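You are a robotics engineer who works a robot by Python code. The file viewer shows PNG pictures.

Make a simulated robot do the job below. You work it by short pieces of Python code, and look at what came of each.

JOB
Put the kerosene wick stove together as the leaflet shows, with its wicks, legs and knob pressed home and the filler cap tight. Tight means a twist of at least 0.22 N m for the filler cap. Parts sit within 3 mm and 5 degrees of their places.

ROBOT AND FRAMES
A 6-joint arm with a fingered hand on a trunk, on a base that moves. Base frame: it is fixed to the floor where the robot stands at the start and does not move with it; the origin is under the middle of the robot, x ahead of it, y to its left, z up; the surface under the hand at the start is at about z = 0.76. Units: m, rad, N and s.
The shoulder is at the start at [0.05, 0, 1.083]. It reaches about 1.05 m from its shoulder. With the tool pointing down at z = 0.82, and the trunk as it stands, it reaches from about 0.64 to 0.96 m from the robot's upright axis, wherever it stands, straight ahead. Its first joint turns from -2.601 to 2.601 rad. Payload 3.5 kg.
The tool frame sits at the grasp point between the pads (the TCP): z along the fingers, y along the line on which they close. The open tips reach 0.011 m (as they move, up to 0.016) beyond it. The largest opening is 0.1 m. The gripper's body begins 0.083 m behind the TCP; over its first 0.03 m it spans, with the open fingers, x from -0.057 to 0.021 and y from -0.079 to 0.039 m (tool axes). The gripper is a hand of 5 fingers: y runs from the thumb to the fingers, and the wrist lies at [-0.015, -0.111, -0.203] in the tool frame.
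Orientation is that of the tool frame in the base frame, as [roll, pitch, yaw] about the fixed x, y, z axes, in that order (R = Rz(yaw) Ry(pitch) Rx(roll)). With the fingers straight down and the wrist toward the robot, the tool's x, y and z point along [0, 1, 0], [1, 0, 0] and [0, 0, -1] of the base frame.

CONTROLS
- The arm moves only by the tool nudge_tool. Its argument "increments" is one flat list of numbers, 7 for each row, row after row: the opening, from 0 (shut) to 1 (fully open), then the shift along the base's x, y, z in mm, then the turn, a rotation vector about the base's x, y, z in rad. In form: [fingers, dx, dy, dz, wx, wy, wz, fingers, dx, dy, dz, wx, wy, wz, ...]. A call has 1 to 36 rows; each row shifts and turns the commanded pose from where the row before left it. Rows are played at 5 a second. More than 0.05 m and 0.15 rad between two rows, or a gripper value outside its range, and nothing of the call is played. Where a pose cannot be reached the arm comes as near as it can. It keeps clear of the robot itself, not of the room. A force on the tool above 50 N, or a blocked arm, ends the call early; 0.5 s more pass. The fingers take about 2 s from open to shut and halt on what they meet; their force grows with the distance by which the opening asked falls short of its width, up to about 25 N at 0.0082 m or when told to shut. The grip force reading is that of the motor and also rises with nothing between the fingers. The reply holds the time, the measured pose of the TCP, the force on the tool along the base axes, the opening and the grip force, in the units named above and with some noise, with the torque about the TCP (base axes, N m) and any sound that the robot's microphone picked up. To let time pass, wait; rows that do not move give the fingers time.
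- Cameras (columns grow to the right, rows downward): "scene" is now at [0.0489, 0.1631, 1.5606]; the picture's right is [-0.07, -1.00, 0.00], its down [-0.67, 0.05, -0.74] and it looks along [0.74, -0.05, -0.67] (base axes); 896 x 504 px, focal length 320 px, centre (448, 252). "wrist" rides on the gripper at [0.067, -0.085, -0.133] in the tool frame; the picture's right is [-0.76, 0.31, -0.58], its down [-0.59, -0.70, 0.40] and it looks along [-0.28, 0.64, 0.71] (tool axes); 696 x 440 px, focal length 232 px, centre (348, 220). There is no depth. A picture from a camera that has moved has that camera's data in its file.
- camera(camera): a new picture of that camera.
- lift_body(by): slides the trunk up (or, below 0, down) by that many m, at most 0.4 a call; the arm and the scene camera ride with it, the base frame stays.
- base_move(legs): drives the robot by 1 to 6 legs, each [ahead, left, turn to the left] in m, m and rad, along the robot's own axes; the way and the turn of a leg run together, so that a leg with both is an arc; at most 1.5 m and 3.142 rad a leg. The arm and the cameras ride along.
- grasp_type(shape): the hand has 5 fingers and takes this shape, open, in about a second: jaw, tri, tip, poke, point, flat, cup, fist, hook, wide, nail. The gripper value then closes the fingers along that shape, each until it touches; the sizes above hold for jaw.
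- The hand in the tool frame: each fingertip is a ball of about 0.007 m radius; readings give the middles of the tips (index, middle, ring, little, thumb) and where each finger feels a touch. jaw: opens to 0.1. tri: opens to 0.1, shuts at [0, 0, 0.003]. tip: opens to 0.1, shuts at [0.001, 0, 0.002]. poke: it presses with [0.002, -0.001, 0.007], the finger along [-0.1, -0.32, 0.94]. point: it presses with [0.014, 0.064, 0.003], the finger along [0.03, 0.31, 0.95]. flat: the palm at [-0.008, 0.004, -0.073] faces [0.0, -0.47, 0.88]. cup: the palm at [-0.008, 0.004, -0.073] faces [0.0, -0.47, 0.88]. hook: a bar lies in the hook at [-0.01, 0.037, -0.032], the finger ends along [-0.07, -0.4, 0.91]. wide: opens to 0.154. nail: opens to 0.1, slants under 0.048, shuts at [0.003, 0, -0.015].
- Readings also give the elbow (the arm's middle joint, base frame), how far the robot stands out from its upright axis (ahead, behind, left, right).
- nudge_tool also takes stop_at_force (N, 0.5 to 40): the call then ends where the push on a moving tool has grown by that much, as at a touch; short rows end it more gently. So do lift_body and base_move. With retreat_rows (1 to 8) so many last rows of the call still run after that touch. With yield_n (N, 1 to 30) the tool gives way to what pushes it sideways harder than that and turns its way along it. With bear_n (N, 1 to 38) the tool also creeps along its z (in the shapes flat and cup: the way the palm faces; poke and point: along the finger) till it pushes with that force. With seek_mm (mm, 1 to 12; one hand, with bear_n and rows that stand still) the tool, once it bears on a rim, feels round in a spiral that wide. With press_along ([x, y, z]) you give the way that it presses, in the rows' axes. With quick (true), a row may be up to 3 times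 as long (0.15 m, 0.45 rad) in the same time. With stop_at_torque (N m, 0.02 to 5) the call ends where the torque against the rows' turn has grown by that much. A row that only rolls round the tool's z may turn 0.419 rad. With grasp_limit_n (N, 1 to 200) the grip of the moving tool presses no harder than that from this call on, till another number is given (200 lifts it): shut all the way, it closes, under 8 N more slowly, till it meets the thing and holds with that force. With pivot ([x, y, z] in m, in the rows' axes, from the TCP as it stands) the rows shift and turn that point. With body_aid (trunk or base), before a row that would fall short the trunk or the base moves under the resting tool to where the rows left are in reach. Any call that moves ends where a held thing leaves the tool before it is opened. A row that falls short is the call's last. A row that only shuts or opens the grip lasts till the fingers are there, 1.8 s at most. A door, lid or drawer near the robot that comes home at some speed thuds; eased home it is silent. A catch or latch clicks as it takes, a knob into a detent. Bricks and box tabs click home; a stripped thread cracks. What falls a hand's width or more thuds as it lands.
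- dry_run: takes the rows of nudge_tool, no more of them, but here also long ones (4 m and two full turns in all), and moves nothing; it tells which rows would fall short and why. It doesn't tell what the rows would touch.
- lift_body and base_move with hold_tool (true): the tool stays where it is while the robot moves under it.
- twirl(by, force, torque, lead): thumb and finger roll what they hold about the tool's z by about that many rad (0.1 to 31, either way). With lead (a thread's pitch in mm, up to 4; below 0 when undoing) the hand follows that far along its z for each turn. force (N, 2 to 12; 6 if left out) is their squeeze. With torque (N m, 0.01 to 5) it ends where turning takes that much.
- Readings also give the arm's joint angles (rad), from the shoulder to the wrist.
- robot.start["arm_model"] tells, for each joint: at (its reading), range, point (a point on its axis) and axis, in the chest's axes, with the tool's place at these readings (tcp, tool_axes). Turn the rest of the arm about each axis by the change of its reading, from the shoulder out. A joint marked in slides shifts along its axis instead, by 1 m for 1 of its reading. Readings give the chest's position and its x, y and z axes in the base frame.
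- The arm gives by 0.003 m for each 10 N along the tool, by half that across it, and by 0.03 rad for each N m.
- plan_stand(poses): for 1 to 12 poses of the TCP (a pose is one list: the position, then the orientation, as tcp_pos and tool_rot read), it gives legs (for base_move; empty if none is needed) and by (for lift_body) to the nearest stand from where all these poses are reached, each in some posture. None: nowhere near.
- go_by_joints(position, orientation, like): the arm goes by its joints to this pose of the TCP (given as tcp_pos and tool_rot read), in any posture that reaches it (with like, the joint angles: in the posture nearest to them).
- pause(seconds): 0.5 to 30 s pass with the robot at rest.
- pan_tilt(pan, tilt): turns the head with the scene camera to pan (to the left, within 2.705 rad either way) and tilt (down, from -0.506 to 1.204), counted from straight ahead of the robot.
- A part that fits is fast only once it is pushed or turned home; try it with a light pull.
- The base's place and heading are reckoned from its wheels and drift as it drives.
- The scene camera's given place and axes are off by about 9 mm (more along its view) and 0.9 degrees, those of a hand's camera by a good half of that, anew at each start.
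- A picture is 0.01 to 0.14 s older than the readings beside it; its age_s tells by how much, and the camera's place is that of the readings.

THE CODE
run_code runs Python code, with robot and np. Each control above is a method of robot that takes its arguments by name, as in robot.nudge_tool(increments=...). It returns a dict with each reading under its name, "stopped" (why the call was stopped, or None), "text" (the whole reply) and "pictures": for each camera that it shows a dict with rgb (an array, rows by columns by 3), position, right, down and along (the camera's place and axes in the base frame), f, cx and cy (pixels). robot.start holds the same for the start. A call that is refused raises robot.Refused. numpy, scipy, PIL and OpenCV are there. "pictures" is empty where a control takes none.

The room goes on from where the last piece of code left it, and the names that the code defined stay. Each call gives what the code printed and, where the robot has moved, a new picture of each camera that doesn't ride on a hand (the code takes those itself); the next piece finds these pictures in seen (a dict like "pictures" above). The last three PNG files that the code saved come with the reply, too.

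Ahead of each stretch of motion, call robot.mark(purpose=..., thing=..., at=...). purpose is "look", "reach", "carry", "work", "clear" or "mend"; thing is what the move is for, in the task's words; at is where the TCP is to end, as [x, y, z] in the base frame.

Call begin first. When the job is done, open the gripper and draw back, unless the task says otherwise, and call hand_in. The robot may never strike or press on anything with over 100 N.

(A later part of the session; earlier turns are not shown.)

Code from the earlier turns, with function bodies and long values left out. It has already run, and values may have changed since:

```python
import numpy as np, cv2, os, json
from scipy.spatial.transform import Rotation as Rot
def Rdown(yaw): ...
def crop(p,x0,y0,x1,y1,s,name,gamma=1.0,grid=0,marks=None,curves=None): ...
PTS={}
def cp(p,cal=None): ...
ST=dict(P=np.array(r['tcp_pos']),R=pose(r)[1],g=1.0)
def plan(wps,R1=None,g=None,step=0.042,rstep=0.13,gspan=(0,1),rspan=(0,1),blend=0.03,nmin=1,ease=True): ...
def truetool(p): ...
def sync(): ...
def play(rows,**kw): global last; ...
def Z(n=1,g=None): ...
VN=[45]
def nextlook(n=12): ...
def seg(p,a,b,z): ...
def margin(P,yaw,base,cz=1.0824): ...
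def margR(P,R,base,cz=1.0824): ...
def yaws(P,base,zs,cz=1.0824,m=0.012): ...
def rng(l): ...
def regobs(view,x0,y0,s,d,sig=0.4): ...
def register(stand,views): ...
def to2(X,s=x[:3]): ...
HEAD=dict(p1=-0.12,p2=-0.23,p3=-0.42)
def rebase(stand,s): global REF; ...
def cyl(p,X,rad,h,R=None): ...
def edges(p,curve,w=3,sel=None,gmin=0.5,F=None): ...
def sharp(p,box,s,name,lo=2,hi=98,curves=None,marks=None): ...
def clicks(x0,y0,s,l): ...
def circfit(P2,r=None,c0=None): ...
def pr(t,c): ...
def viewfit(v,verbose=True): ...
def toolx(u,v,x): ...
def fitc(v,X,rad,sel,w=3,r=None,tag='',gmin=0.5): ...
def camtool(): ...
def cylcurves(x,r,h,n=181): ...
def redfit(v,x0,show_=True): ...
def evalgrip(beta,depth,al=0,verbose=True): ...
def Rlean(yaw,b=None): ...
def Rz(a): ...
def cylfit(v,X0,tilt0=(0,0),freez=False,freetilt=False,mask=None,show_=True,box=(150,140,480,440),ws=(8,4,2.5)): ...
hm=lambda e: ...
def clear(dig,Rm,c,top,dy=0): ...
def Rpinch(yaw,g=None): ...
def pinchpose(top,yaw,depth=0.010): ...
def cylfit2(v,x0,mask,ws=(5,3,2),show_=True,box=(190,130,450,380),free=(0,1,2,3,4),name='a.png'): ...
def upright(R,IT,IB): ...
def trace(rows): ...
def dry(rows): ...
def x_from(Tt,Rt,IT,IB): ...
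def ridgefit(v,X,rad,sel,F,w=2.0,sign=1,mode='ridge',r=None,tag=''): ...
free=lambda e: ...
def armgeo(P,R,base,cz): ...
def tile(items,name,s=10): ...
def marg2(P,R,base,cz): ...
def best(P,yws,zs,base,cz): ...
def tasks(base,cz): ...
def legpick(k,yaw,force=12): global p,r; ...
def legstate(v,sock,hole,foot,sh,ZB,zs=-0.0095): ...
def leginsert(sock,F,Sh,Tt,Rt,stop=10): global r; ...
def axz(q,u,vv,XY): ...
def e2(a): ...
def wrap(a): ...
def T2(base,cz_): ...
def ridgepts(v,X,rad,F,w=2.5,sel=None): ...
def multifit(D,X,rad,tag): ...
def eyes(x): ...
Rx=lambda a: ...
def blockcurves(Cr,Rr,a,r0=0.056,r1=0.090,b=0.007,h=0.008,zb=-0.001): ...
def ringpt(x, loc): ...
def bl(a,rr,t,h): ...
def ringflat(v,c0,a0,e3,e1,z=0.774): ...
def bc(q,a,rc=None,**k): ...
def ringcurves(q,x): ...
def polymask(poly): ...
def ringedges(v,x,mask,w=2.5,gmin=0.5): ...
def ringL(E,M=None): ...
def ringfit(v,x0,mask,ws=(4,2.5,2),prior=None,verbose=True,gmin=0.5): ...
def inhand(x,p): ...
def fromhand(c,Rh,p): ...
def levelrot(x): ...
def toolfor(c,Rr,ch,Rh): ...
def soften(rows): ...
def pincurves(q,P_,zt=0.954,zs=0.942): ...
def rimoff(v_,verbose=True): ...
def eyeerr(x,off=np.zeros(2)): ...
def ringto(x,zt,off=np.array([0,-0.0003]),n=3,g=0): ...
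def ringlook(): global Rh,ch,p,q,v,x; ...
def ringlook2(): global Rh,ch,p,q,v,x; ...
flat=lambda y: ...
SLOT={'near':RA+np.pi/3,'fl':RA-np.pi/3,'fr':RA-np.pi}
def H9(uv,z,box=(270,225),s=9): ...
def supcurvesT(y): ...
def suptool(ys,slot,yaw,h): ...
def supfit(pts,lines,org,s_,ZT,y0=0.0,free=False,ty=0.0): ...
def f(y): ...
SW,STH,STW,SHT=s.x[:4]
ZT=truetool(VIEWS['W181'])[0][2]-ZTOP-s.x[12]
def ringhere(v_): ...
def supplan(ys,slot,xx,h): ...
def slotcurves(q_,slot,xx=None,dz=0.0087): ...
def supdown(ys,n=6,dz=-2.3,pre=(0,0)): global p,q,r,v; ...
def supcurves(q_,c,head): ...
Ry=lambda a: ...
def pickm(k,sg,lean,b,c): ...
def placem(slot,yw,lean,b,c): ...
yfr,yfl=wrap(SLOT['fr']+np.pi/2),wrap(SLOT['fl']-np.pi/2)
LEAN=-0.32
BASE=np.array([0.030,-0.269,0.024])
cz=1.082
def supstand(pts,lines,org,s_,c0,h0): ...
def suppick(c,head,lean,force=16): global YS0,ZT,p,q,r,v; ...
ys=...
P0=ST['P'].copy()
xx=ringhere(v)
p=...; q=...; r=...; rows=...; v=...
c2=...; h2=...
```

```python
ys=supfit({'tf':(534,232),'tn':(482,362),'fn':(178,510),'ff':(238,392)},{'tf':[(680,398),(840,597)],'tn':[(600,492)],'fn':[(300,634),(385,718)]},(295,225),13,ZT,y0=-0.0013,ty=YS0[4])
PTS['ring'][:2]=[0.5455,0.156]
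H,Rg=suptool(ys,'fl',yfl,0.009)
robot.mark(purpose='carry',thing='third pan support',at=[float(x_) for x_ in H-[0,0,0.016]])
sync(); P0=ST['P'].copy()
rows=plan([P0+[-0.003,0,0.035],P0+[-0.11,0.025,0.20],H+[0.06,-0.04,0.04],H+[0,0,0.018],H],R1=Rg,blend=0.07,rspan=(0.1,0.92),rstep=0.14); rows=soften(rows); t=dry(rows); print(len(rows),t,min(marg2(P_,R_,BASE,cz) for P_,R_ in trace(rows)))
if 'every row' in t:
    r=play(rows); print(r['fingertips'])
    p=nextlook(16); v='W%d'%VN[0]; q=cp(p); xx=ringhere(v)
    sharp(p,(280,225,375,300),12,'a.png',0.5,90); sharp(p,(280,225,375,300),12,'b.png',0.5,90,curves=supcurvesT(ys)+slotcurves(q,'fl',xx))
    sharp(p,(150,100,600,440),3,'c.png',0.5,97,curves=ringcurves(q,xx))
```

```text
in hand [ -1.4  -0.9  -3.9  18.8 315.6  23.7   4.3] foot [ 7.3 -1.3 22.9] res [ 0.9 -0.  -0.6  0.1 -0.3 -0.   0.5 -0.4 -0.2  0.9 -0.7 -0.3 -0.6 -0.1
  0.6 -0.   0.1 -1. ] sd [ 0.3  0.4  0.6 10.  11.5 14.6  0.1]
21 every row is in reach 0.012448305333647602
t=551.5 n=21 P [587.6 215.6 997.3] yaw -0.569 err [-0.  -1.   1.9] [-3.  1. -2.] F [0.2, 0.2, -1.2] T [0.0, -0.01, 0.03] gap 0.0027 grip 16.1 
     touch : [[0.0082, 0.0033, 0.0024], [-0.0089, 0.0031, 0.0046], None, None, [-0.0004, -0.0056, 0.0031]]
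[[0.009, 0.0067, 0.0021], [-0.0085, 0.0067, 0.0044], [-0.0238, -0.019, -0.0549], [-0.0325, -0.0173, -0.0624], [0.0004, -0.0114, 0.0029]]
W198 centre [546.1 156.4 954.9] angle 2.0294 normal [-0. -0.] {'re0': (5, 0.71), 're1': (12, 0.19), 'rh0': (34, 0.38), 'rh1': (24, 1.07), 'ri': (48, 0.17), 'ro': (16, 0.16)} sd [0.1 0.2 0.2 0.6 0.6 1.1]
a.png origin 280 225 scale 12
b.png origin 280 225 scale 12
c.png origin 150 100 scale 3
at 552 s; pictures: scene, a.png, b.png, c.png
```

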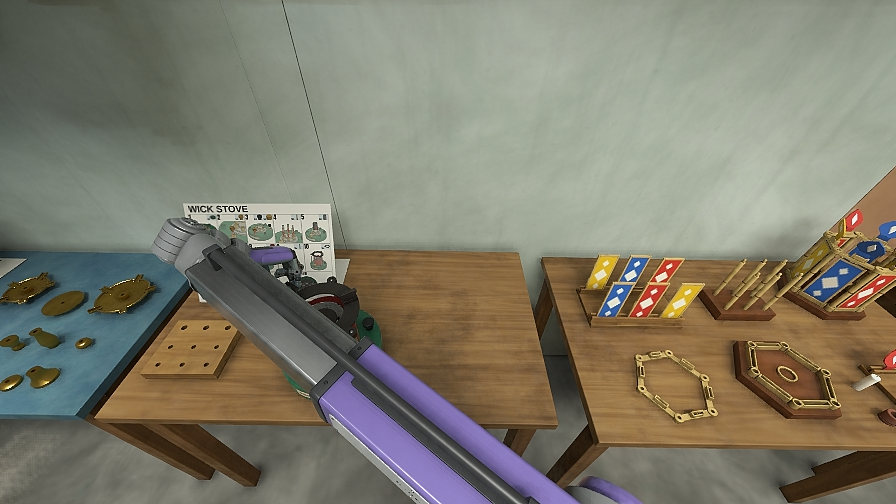

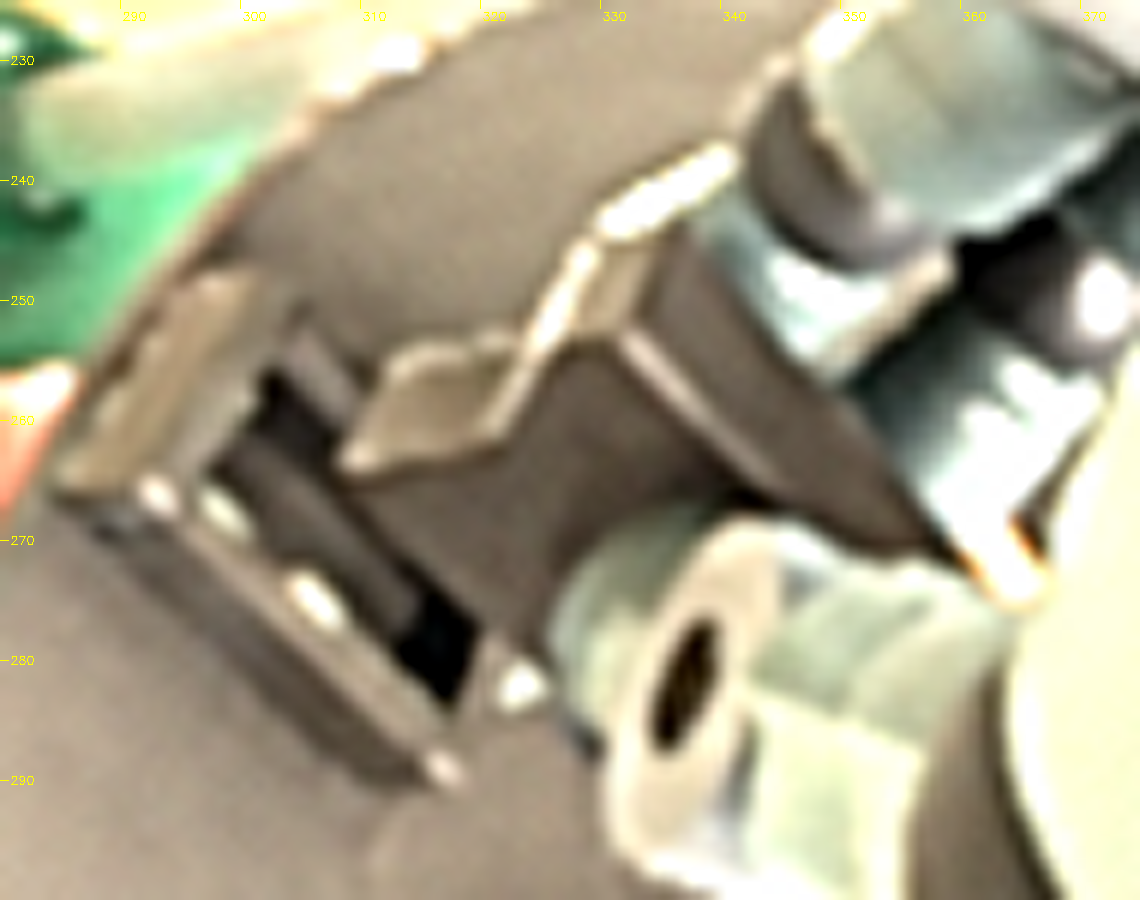

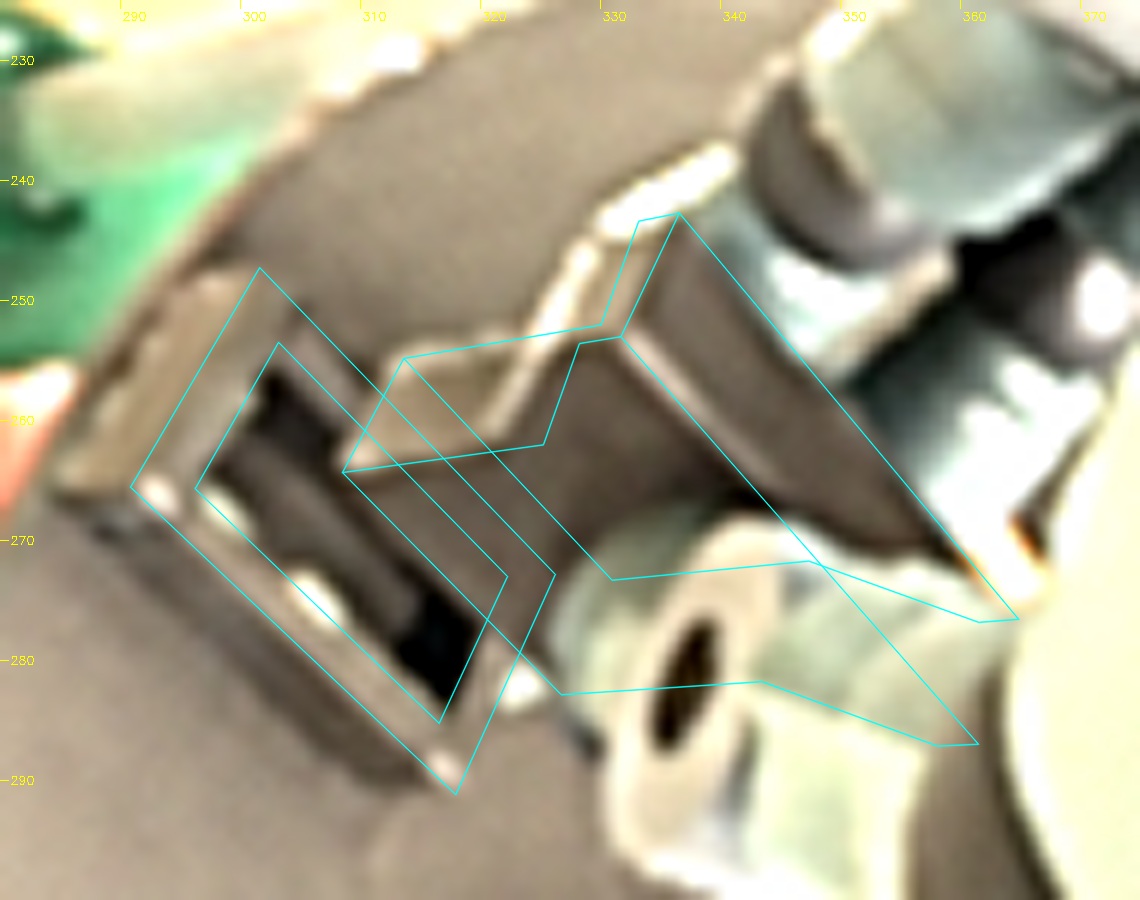

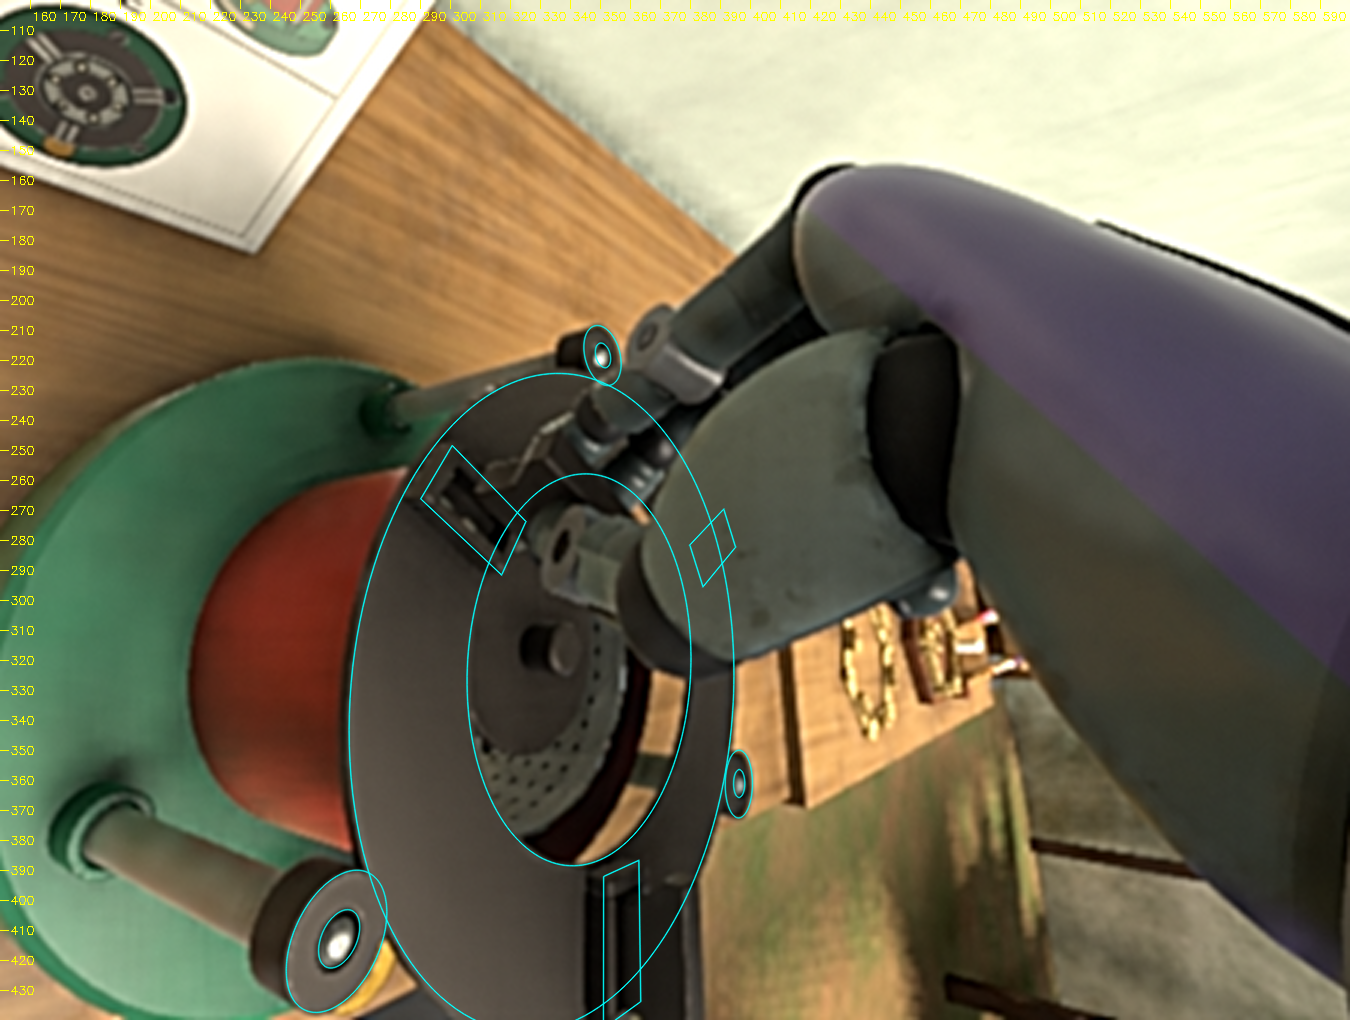

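```python
d,w=supplan(ys,'fl',xx,0.0038); print(d)
r=play([[0,*(d*0.5),*(w*0.5)]]*2)
p=nextlook(16); v='W%d'%VN[0]; q=cp(p); xx=ringhere(v); d,w=supplan(ys,'fl',xx,0.003); print(d)
sharp(p,(280,225,375,300),12,'a.png',0.5,90); sharp(p,(280,225,375,300),12,'b.png',0.5,90,curves=supcurvesT(ys)+slotcurves(q,'fl',xx));
```

```text
foot off slot (radial, across, up) [-1.5 -0.7 11.3] turn [ 3. -1.  7.]
[ 0.27908812  1.58119699 -7.4915281 ]
t=552.8 n=2 P [586.5 216.9 988.8] yaw -0.562 err [-1.3 -1.3  0.9] [ 1.  1. -1.] F [-0.5, -0.9, 0.5] T [0.01, 0.02, -0.01] gap 0.0027 grip 16.5 
     touch : [[0.0096, 0.0038, 0.002], [-0.0085, 0.003, 0.004], None, None, [-0.0004, -0.006, 0.0028]]
W199 centre [545.4 155.2 954.5] angle 2.0253 normal [ 0. -0.] {'re0': (5, 0.32), 're1': (15, 0.05), 'rh0': (33, 0.26), 'rh1': (25, 0.71), 'ri': (30, 0.13), 'ro': (12, 0.06)} sd [0.1 0.2 0.2 0.6 0.6 0.8]
foot off slot (radial, across, up) [0.5 1.3 3.3] turn [-4.  0. -5.]
[ 0.83698331 -1.05178859 -0.25303944]
a.png origin 280 225 scale 12
b.png origin 280 225 scale 12
at 553 s; pictures: scene, a.png, b.png
```

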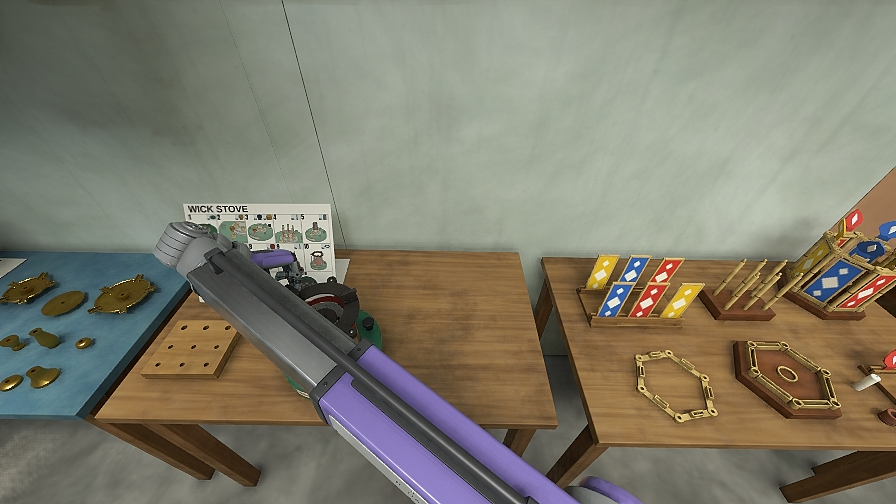

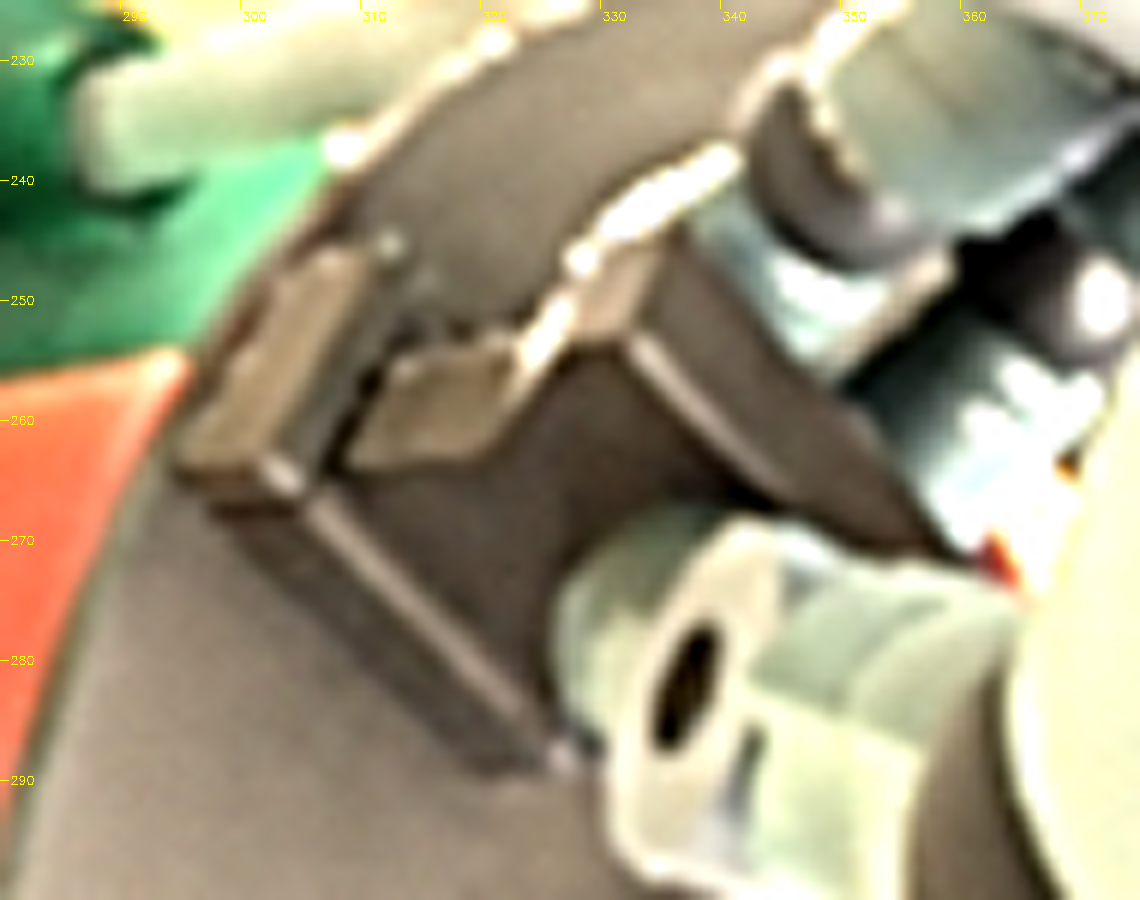

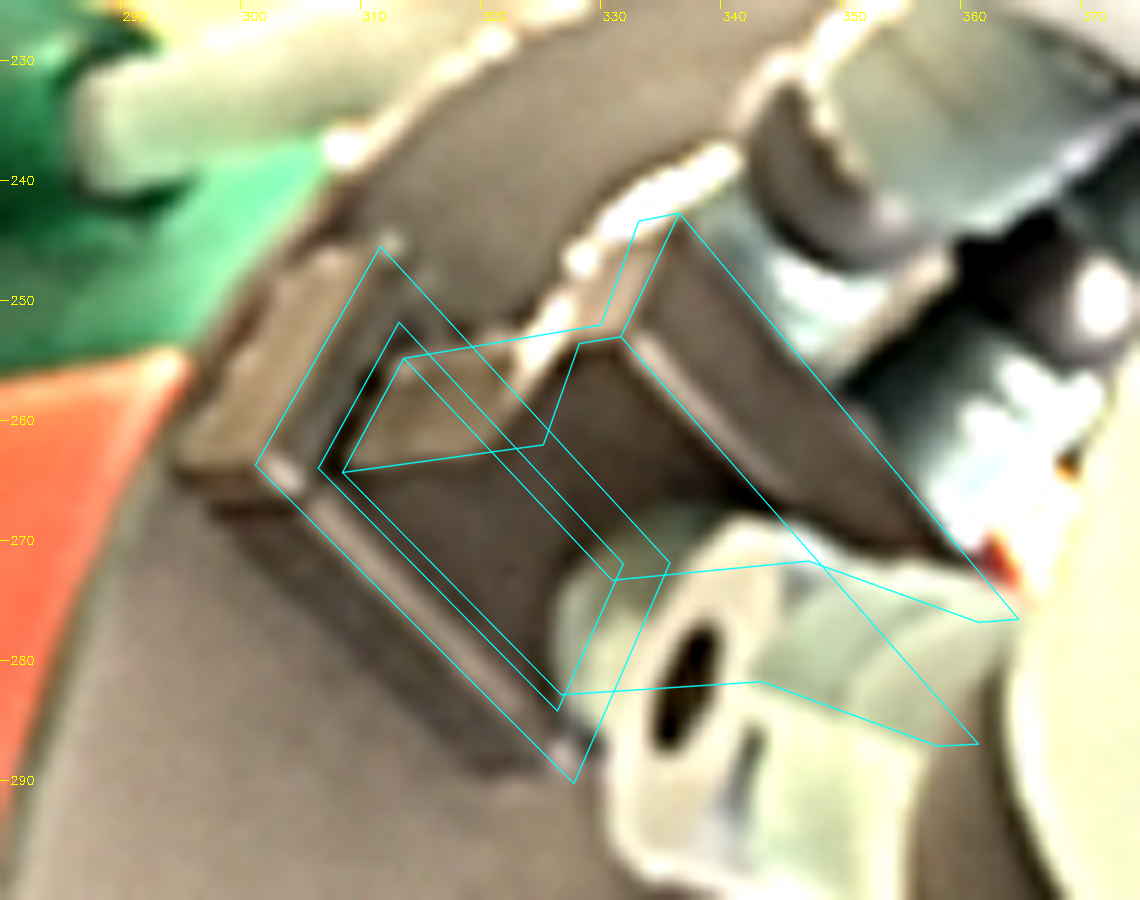

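```python
r=play([[0,d[0],d[1],-0.3,0,0,0]]+[[0,0,0,-2.05,0,0,0]]*6,stop_at_force=4)
p=nextlook(12); v='W%d'%VN[0]; q=cp(p); Tt,Rt=truetool(p); foot=Tt+Rt@(ys[:3]+Rot.from_rotvec(ys[3:]).as_matrix()@[0,0,SHT]); xx=ringhere(v); print('foot above the band %.1f mm'%((foot[2]-xx[2])*1000))
sharp(p,(280,225,375,300),12,'a.png',0.5,90);
```

```text
t=554.9 n=7 P [588.3 217.4 979.2] yaw -0.562 err [-0.4  0.3  3.8] [ 2.  1. -1.] F [-0.3, 0.2, -0.5] T [-0.04, 0.0, 0.01] gap 0.0024 grip 16.2 STOP stopped in row 7: the force on the tool changed by as much as was asked; the commanded pose now lies on the row's line, as far along as the tool got
     touch : [[0.0087, 0.0025, 0.0018], [-0.0075, 0.0034, 0.0037], None, None, [-0.0002, -0.0061, 0.0031]]
     stopped in row 7 : the force on the tool changed by as much as was asked; the commanded pose now lies on the row's line, as far along as the tool got
W200 centre [545.9 157.4 953.9] angle 2.0262 normal [ 0. -0.] {'re0': (1, 0.86), 're1': (17, 0.11), 'rh0': (36, 0.37), 'rh1': (30, 0.35), 'ri': (35, 0.25), 'ro': (11, 0.14)} sd [0.1 0.2 0.1 0.6 0.6 0.8]
foot above the band 1.2 mm
a.png origin 280 225 scale 12
at 555 s; pictures: scene, a.png
```

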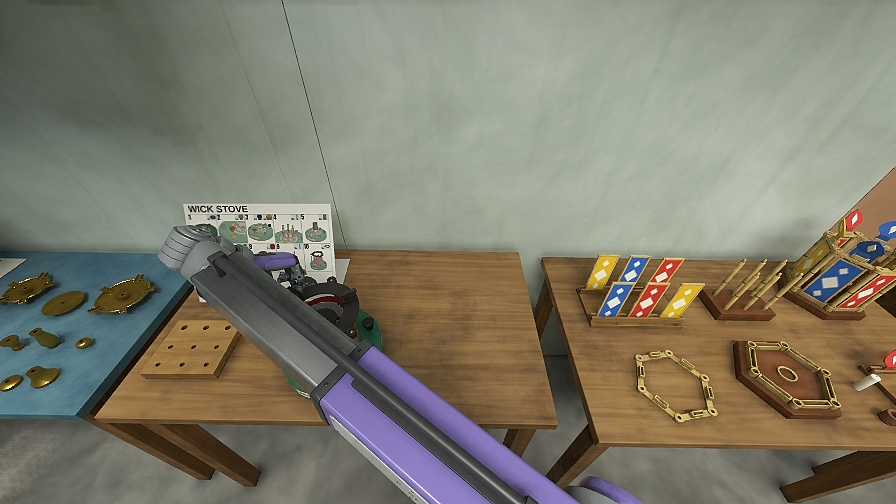

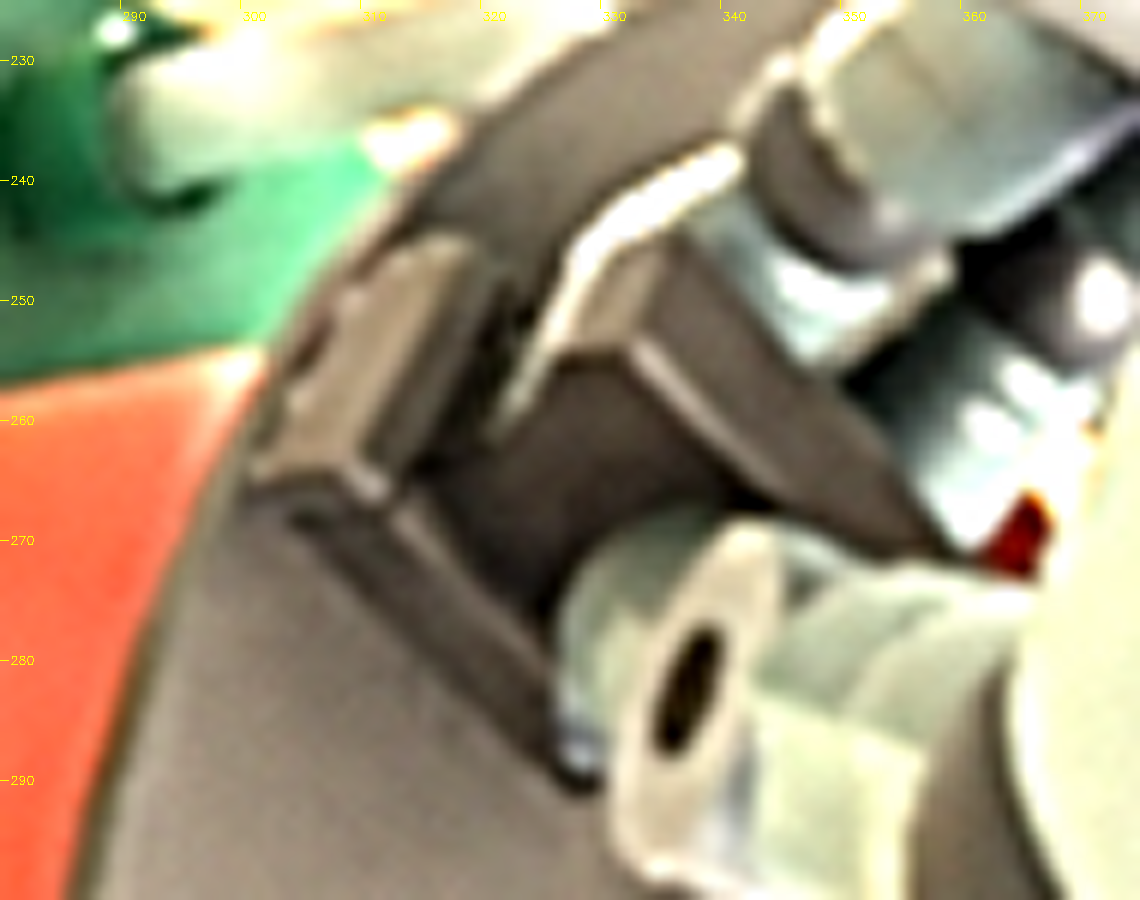

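```python
sync(); P0=ST['P'].copy()
robot.mark(purpose='clear',thing='third pan support',at=[0.66,-0.12,1.08])
rows=Z(1,0.22); ST['g']=0.22
r=play(rows+plan([P0+[0,0,0.02],P0+[0,0,0.05]],g=0.35,step=0.02,gspan=(0.3,1)))
p=nextlook(); v='W%d'%VN[0]; q=cp(p); xx=ringhere(v); vS3=v
sharp(p,(245,230,340,305),12,'a.png',0.5,90,curves=supcurves(q,xx[:3]+0.0736*e2(SLOT['fl'])+[0,0,SHT],SLOT['fl']))
sharp(p,(245,230,340,305),12,'b.png',0.5,90)
crop(p,0,0,696,440,2,'c.png',0.7,50);
```

```text
t=557.6 n=6 P [ 587.5  216.2 1028.7] yaw -0.562 err [-0.8 -1.2 -0.4] [-1.  1.  0.] F [0.1, 0.2, -0.5] T [0.0, -0.03, 0.02] gap 0.0343 grip 0.0 
W201 centre [546.1 156.8 954.2] angle 2.0252 normal [ 0. -0.] {'re0': (9, 0.72), 're1': (11, 0.13), 're2': (5, 0.2), 'rh0': (35, 0.49), 'rh1': (23, 0.64), 'rh2': (11, 1.3), 'ri': (64, 0.27), 'ro': (40, 0.27)} sd [0.1 0.1 0.1 0.8 0.6 0.8]
a.png origin 245 230 scale 12
b.png origin 245 230 scale 12
c.png origin 0 0 scale 2
at 558 s; pictures: scene, a.png, b.png, c.png
```

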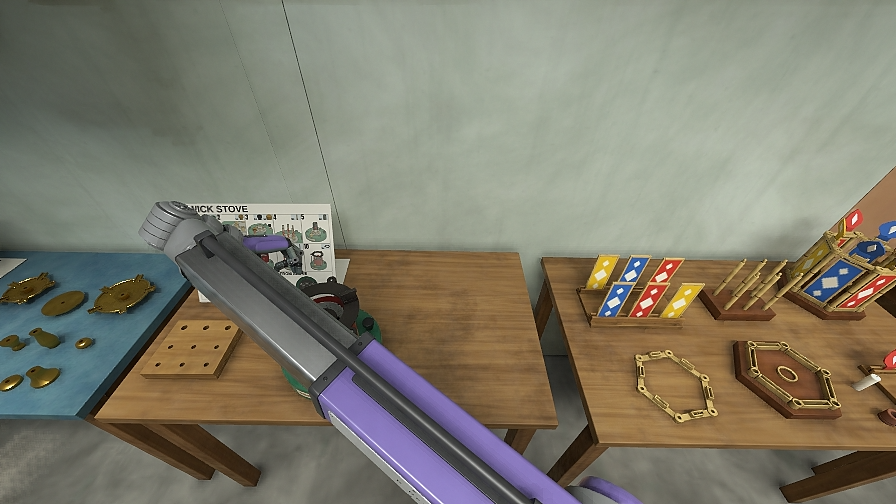

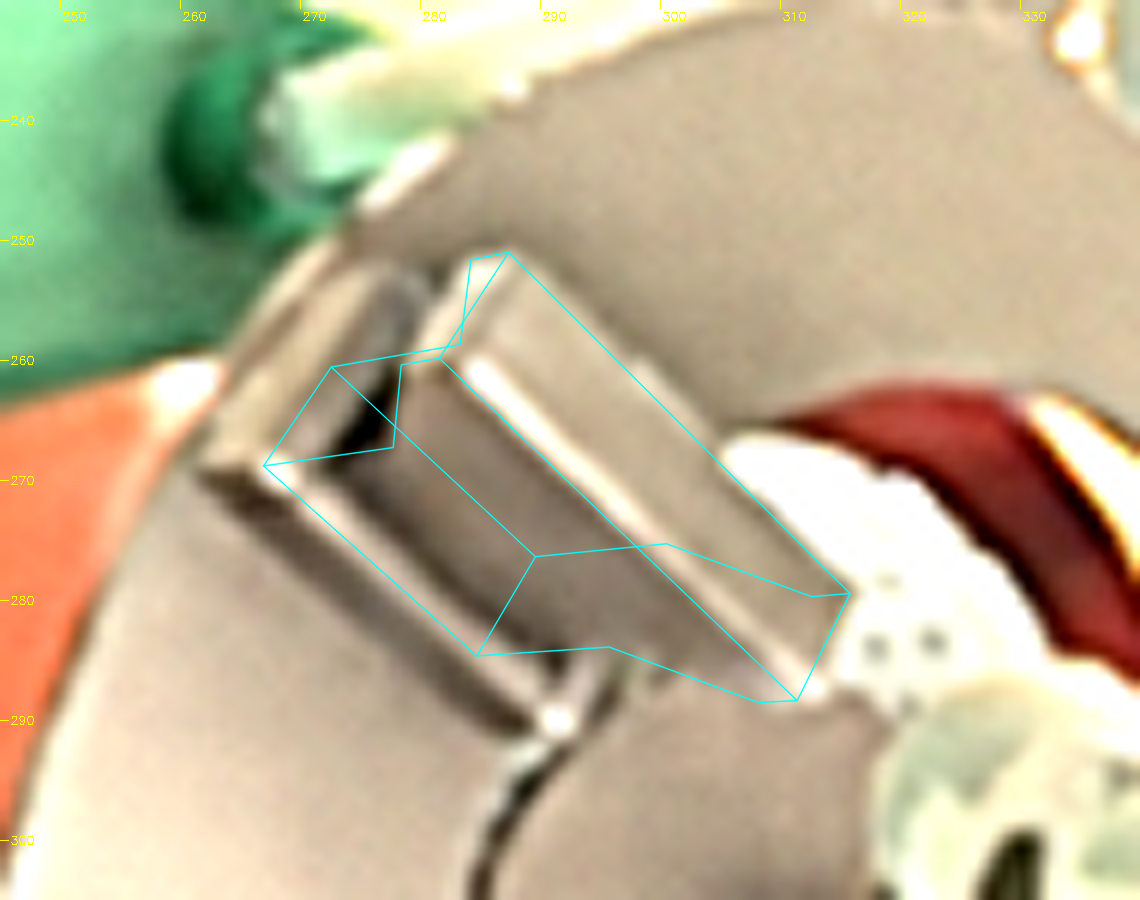

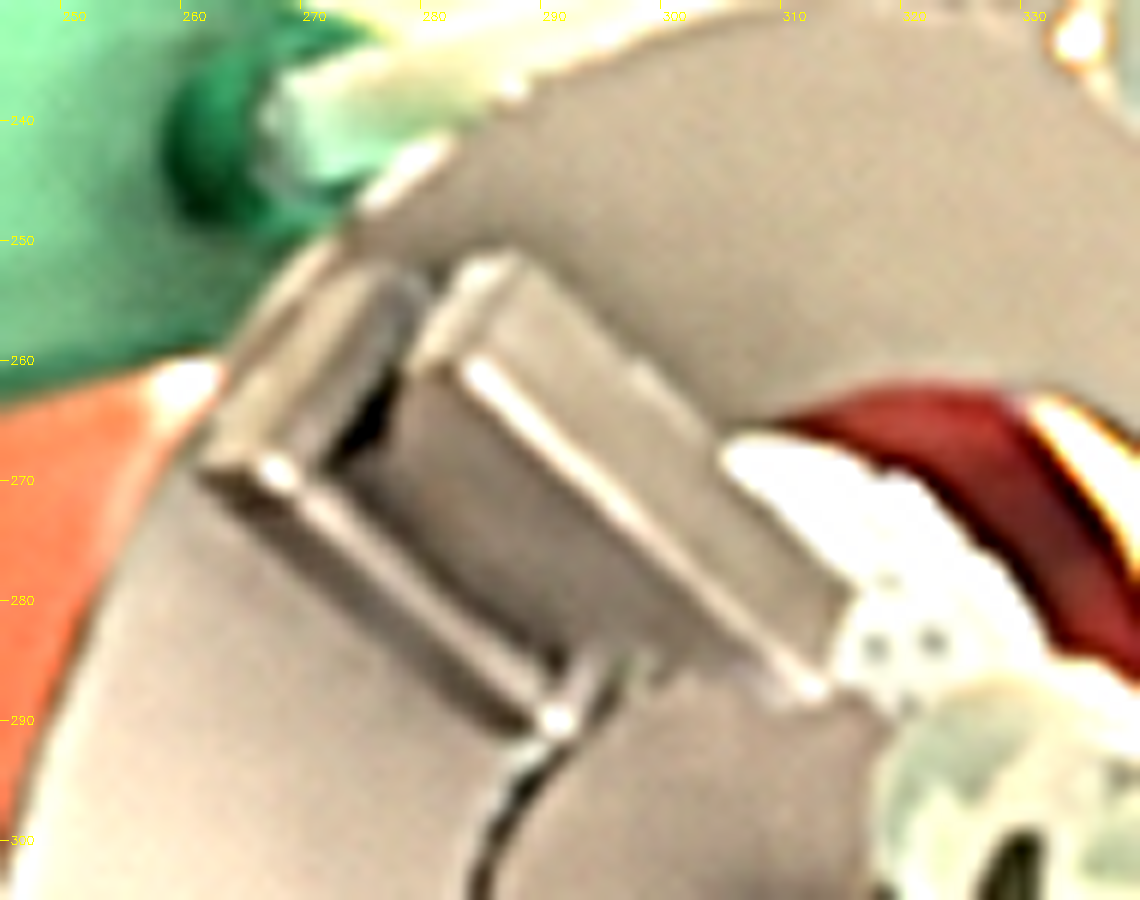

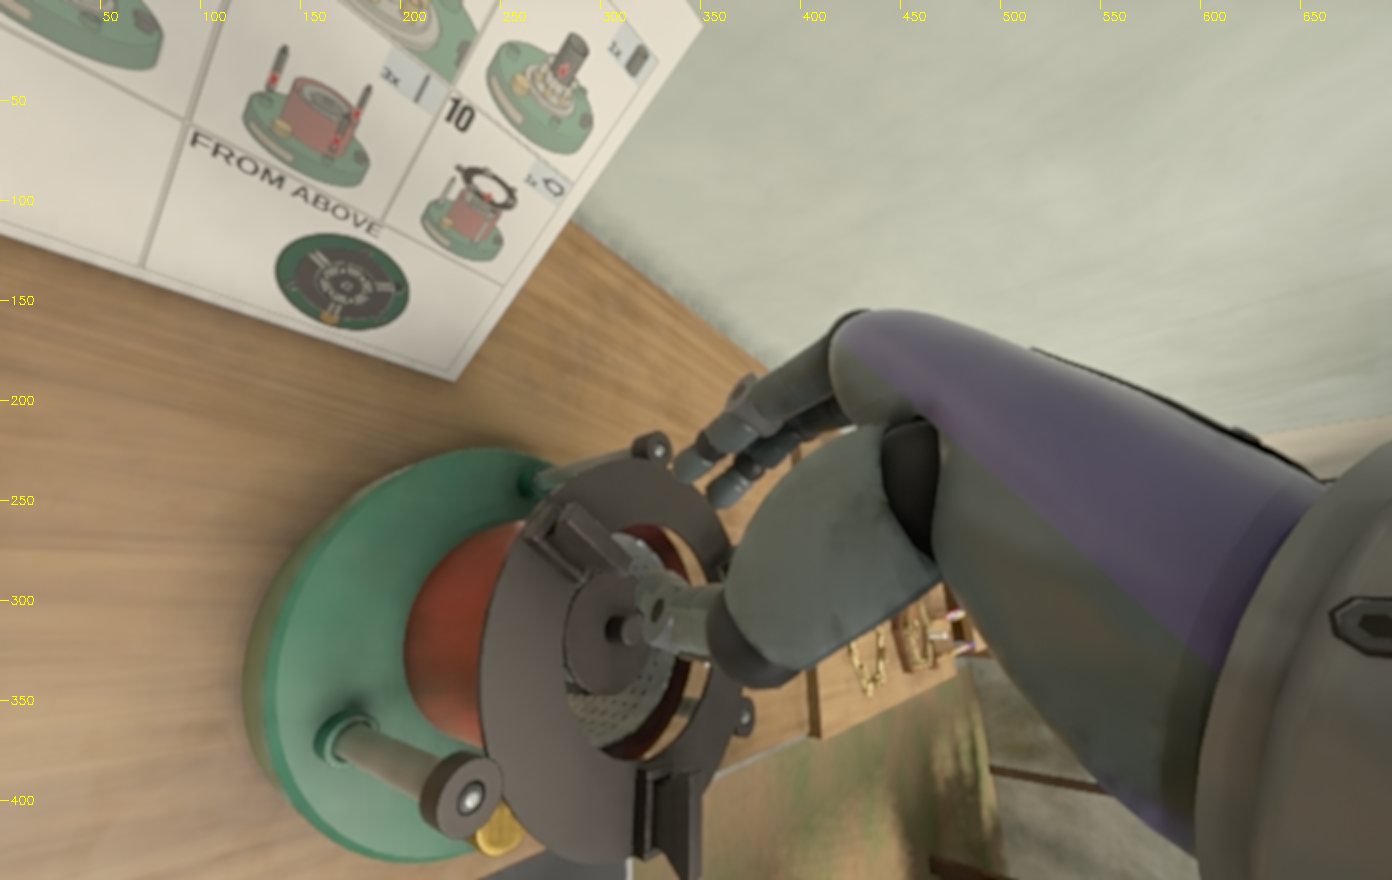

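```python
import inspect
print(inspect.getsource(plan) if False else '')
sync()
print({k:(np.round(v,4) if not isinstance(v,(str,dict)) else v) for k,v in ST.items()})
rows=plan([ST['P']+np.array([0.02,-0.03,0.04]),[0.68,-0.12,1.08]],R1=Rdown(0.3),g=1.0)
print(np.round(np.array(rows).reshape(-1,7),3))
print(dry(rows))
```

```text
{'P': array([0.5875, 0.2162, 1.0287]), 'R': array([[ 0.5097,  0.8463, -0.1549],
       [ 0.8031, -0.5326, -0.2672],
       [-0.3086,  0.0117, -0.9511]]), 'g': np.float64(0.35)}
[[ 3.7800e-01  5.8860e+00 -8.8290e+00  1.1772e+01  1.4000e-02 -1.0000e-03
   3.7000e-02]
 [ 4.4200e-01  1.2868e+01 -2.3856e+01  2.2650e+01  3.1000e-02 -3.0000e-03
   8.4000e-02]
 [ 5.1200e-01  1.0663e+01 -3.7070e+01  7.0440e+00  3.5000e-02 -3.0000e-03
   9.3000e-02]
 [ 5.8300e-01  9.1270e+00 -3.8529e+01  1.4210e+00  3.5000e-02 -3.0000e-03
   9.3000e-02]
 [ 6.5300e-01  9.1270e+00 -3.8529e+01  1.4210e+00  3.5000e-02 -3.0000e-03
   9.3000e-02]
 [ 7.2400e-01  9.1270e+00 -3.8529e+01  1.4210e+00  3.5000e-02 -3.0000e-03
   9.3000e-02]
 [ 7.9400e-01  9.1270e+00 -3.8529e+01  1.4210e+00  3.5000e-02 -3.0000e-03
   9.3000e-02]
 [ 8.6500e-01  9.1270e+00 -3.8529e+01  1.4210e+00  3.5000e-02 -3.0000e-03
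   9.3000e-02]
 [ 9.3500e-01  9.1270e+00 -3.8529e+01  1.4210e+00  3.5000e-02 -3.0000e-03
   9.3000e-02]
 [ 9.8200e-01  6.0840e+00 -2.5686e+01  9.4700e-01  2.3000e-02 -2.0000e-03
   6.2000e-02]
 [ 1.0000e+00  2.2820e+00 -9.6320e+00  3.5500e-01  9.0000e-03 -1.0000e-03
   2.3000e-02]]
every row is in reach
at 558 s; pictures: scene
```

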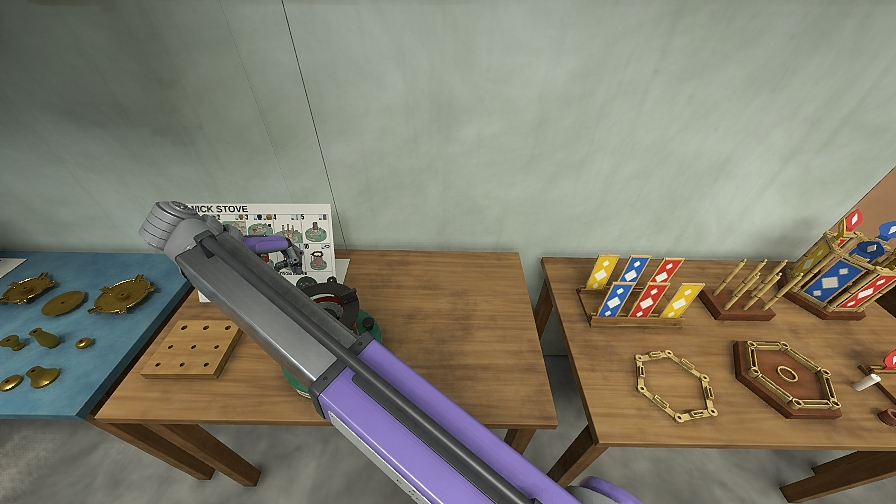

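```python
robot.mark(purpose='clear', thing='pan support', at=[0.68,-0.12,1.08])
r=play(rows)
sync()
print(np.round(ST['P'],4), ST['g'])
try:
    print(r['text'][:1200])
except Exception as e:
    print(type(r), e)
```

```text
t=560.3 n=11 P [ 681.8 -121.7 1080.4] yaw 0.300 err [ 1.8 -1.7  0.4] [-4. -3. -0.] F [0.4, 0.6, 0.2] T [-0.01, -0.01, 0.01] gap 0.0966 grip 0.1 
[ 0.6818 -0.1217  1.0804] 1.0
clock: 560.3
tcp_pos: [0.6813, -0.1212, 1.0803]
tool_rot: [3.141, 0.004, 1.87]
ft_force: [0.4, 0.6, 0.2]
wrist_torque: [-0.01, -0.01, 0.01]
finger_gap: 0.0966
grasp_force: 0.1
shape: tri
fingertips: [[0.0084, 0.054, 0.0004], [-0.0069, 0.0549, 0.0039], [-0.0244, -0.0155, -0.0412], [-0.0326, -0.0161, -0.0488], [-0.0001, -0.0557, 0.0023]]
joint angles: [-0.175, 1.948, 0.0, 0.065, 0.061, -1.302, -0.098]
elbow: [0.4884, -0.1894, 1.2487]
joints allow a turn about the tool's z of: [1.745, -0.873]
trunk travel left (down, up): [-0.578, 0.132]
robot x, y, heading: [0.0269, -0.2693, 0.024]
stands out: [0.726, 0.316, 0.31, 0.31]
chest position: [0.0316, -0.2691, 1.0817]
chest axes: [[0.9997, 0.0241, -0.0006], [-0.0241, 0.9997, -0.0009], [0.0006, 0.0009, 1.0]]
head pan, tilt: [-0.073, 0.737]
at 560 s; pictures: scene
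```

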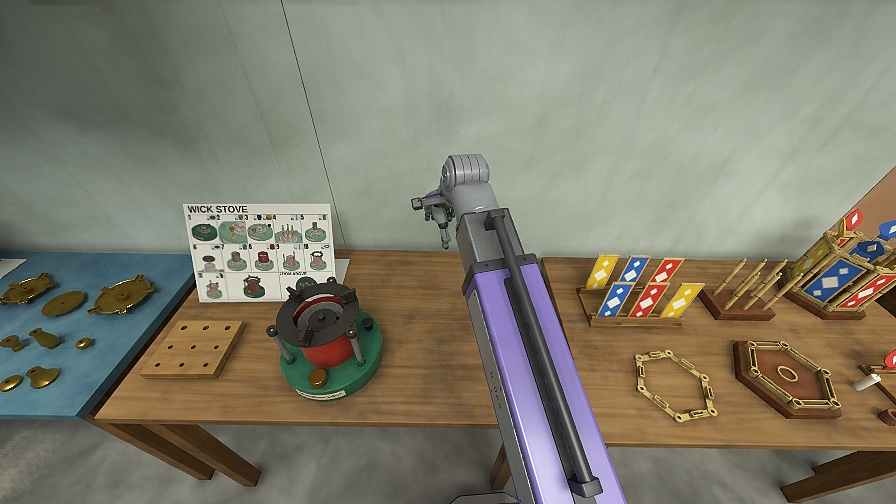

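```python
from PIL import Image
ims=[robot.camera(camera='scene')['pictures']['scene']['rgb'].astype(float) for _ in range(6)]
m=np.mean(ims,0).clip(0,255).astype(np.uint8)
Image.fromarray(m[270:410,250:400]).resize((1050,980),Image.LANCZOS).save('/tmp/final_stove.png')
Image.fromarray(m[190:440,90:570]).resize((1440,750),Image.LANCZOS).save('/tmp/final_table.png')
w=robot.camera(camera='wrist')['pictures']['wrist']['rgb']
Image.fromarray(w).resize((1392,880),Image.LANCZOS).save('/tmp/final_wrist.png')
```

```text
at 560 s; pictures: final_stove.png, final_table.png, final_wrist.png
```

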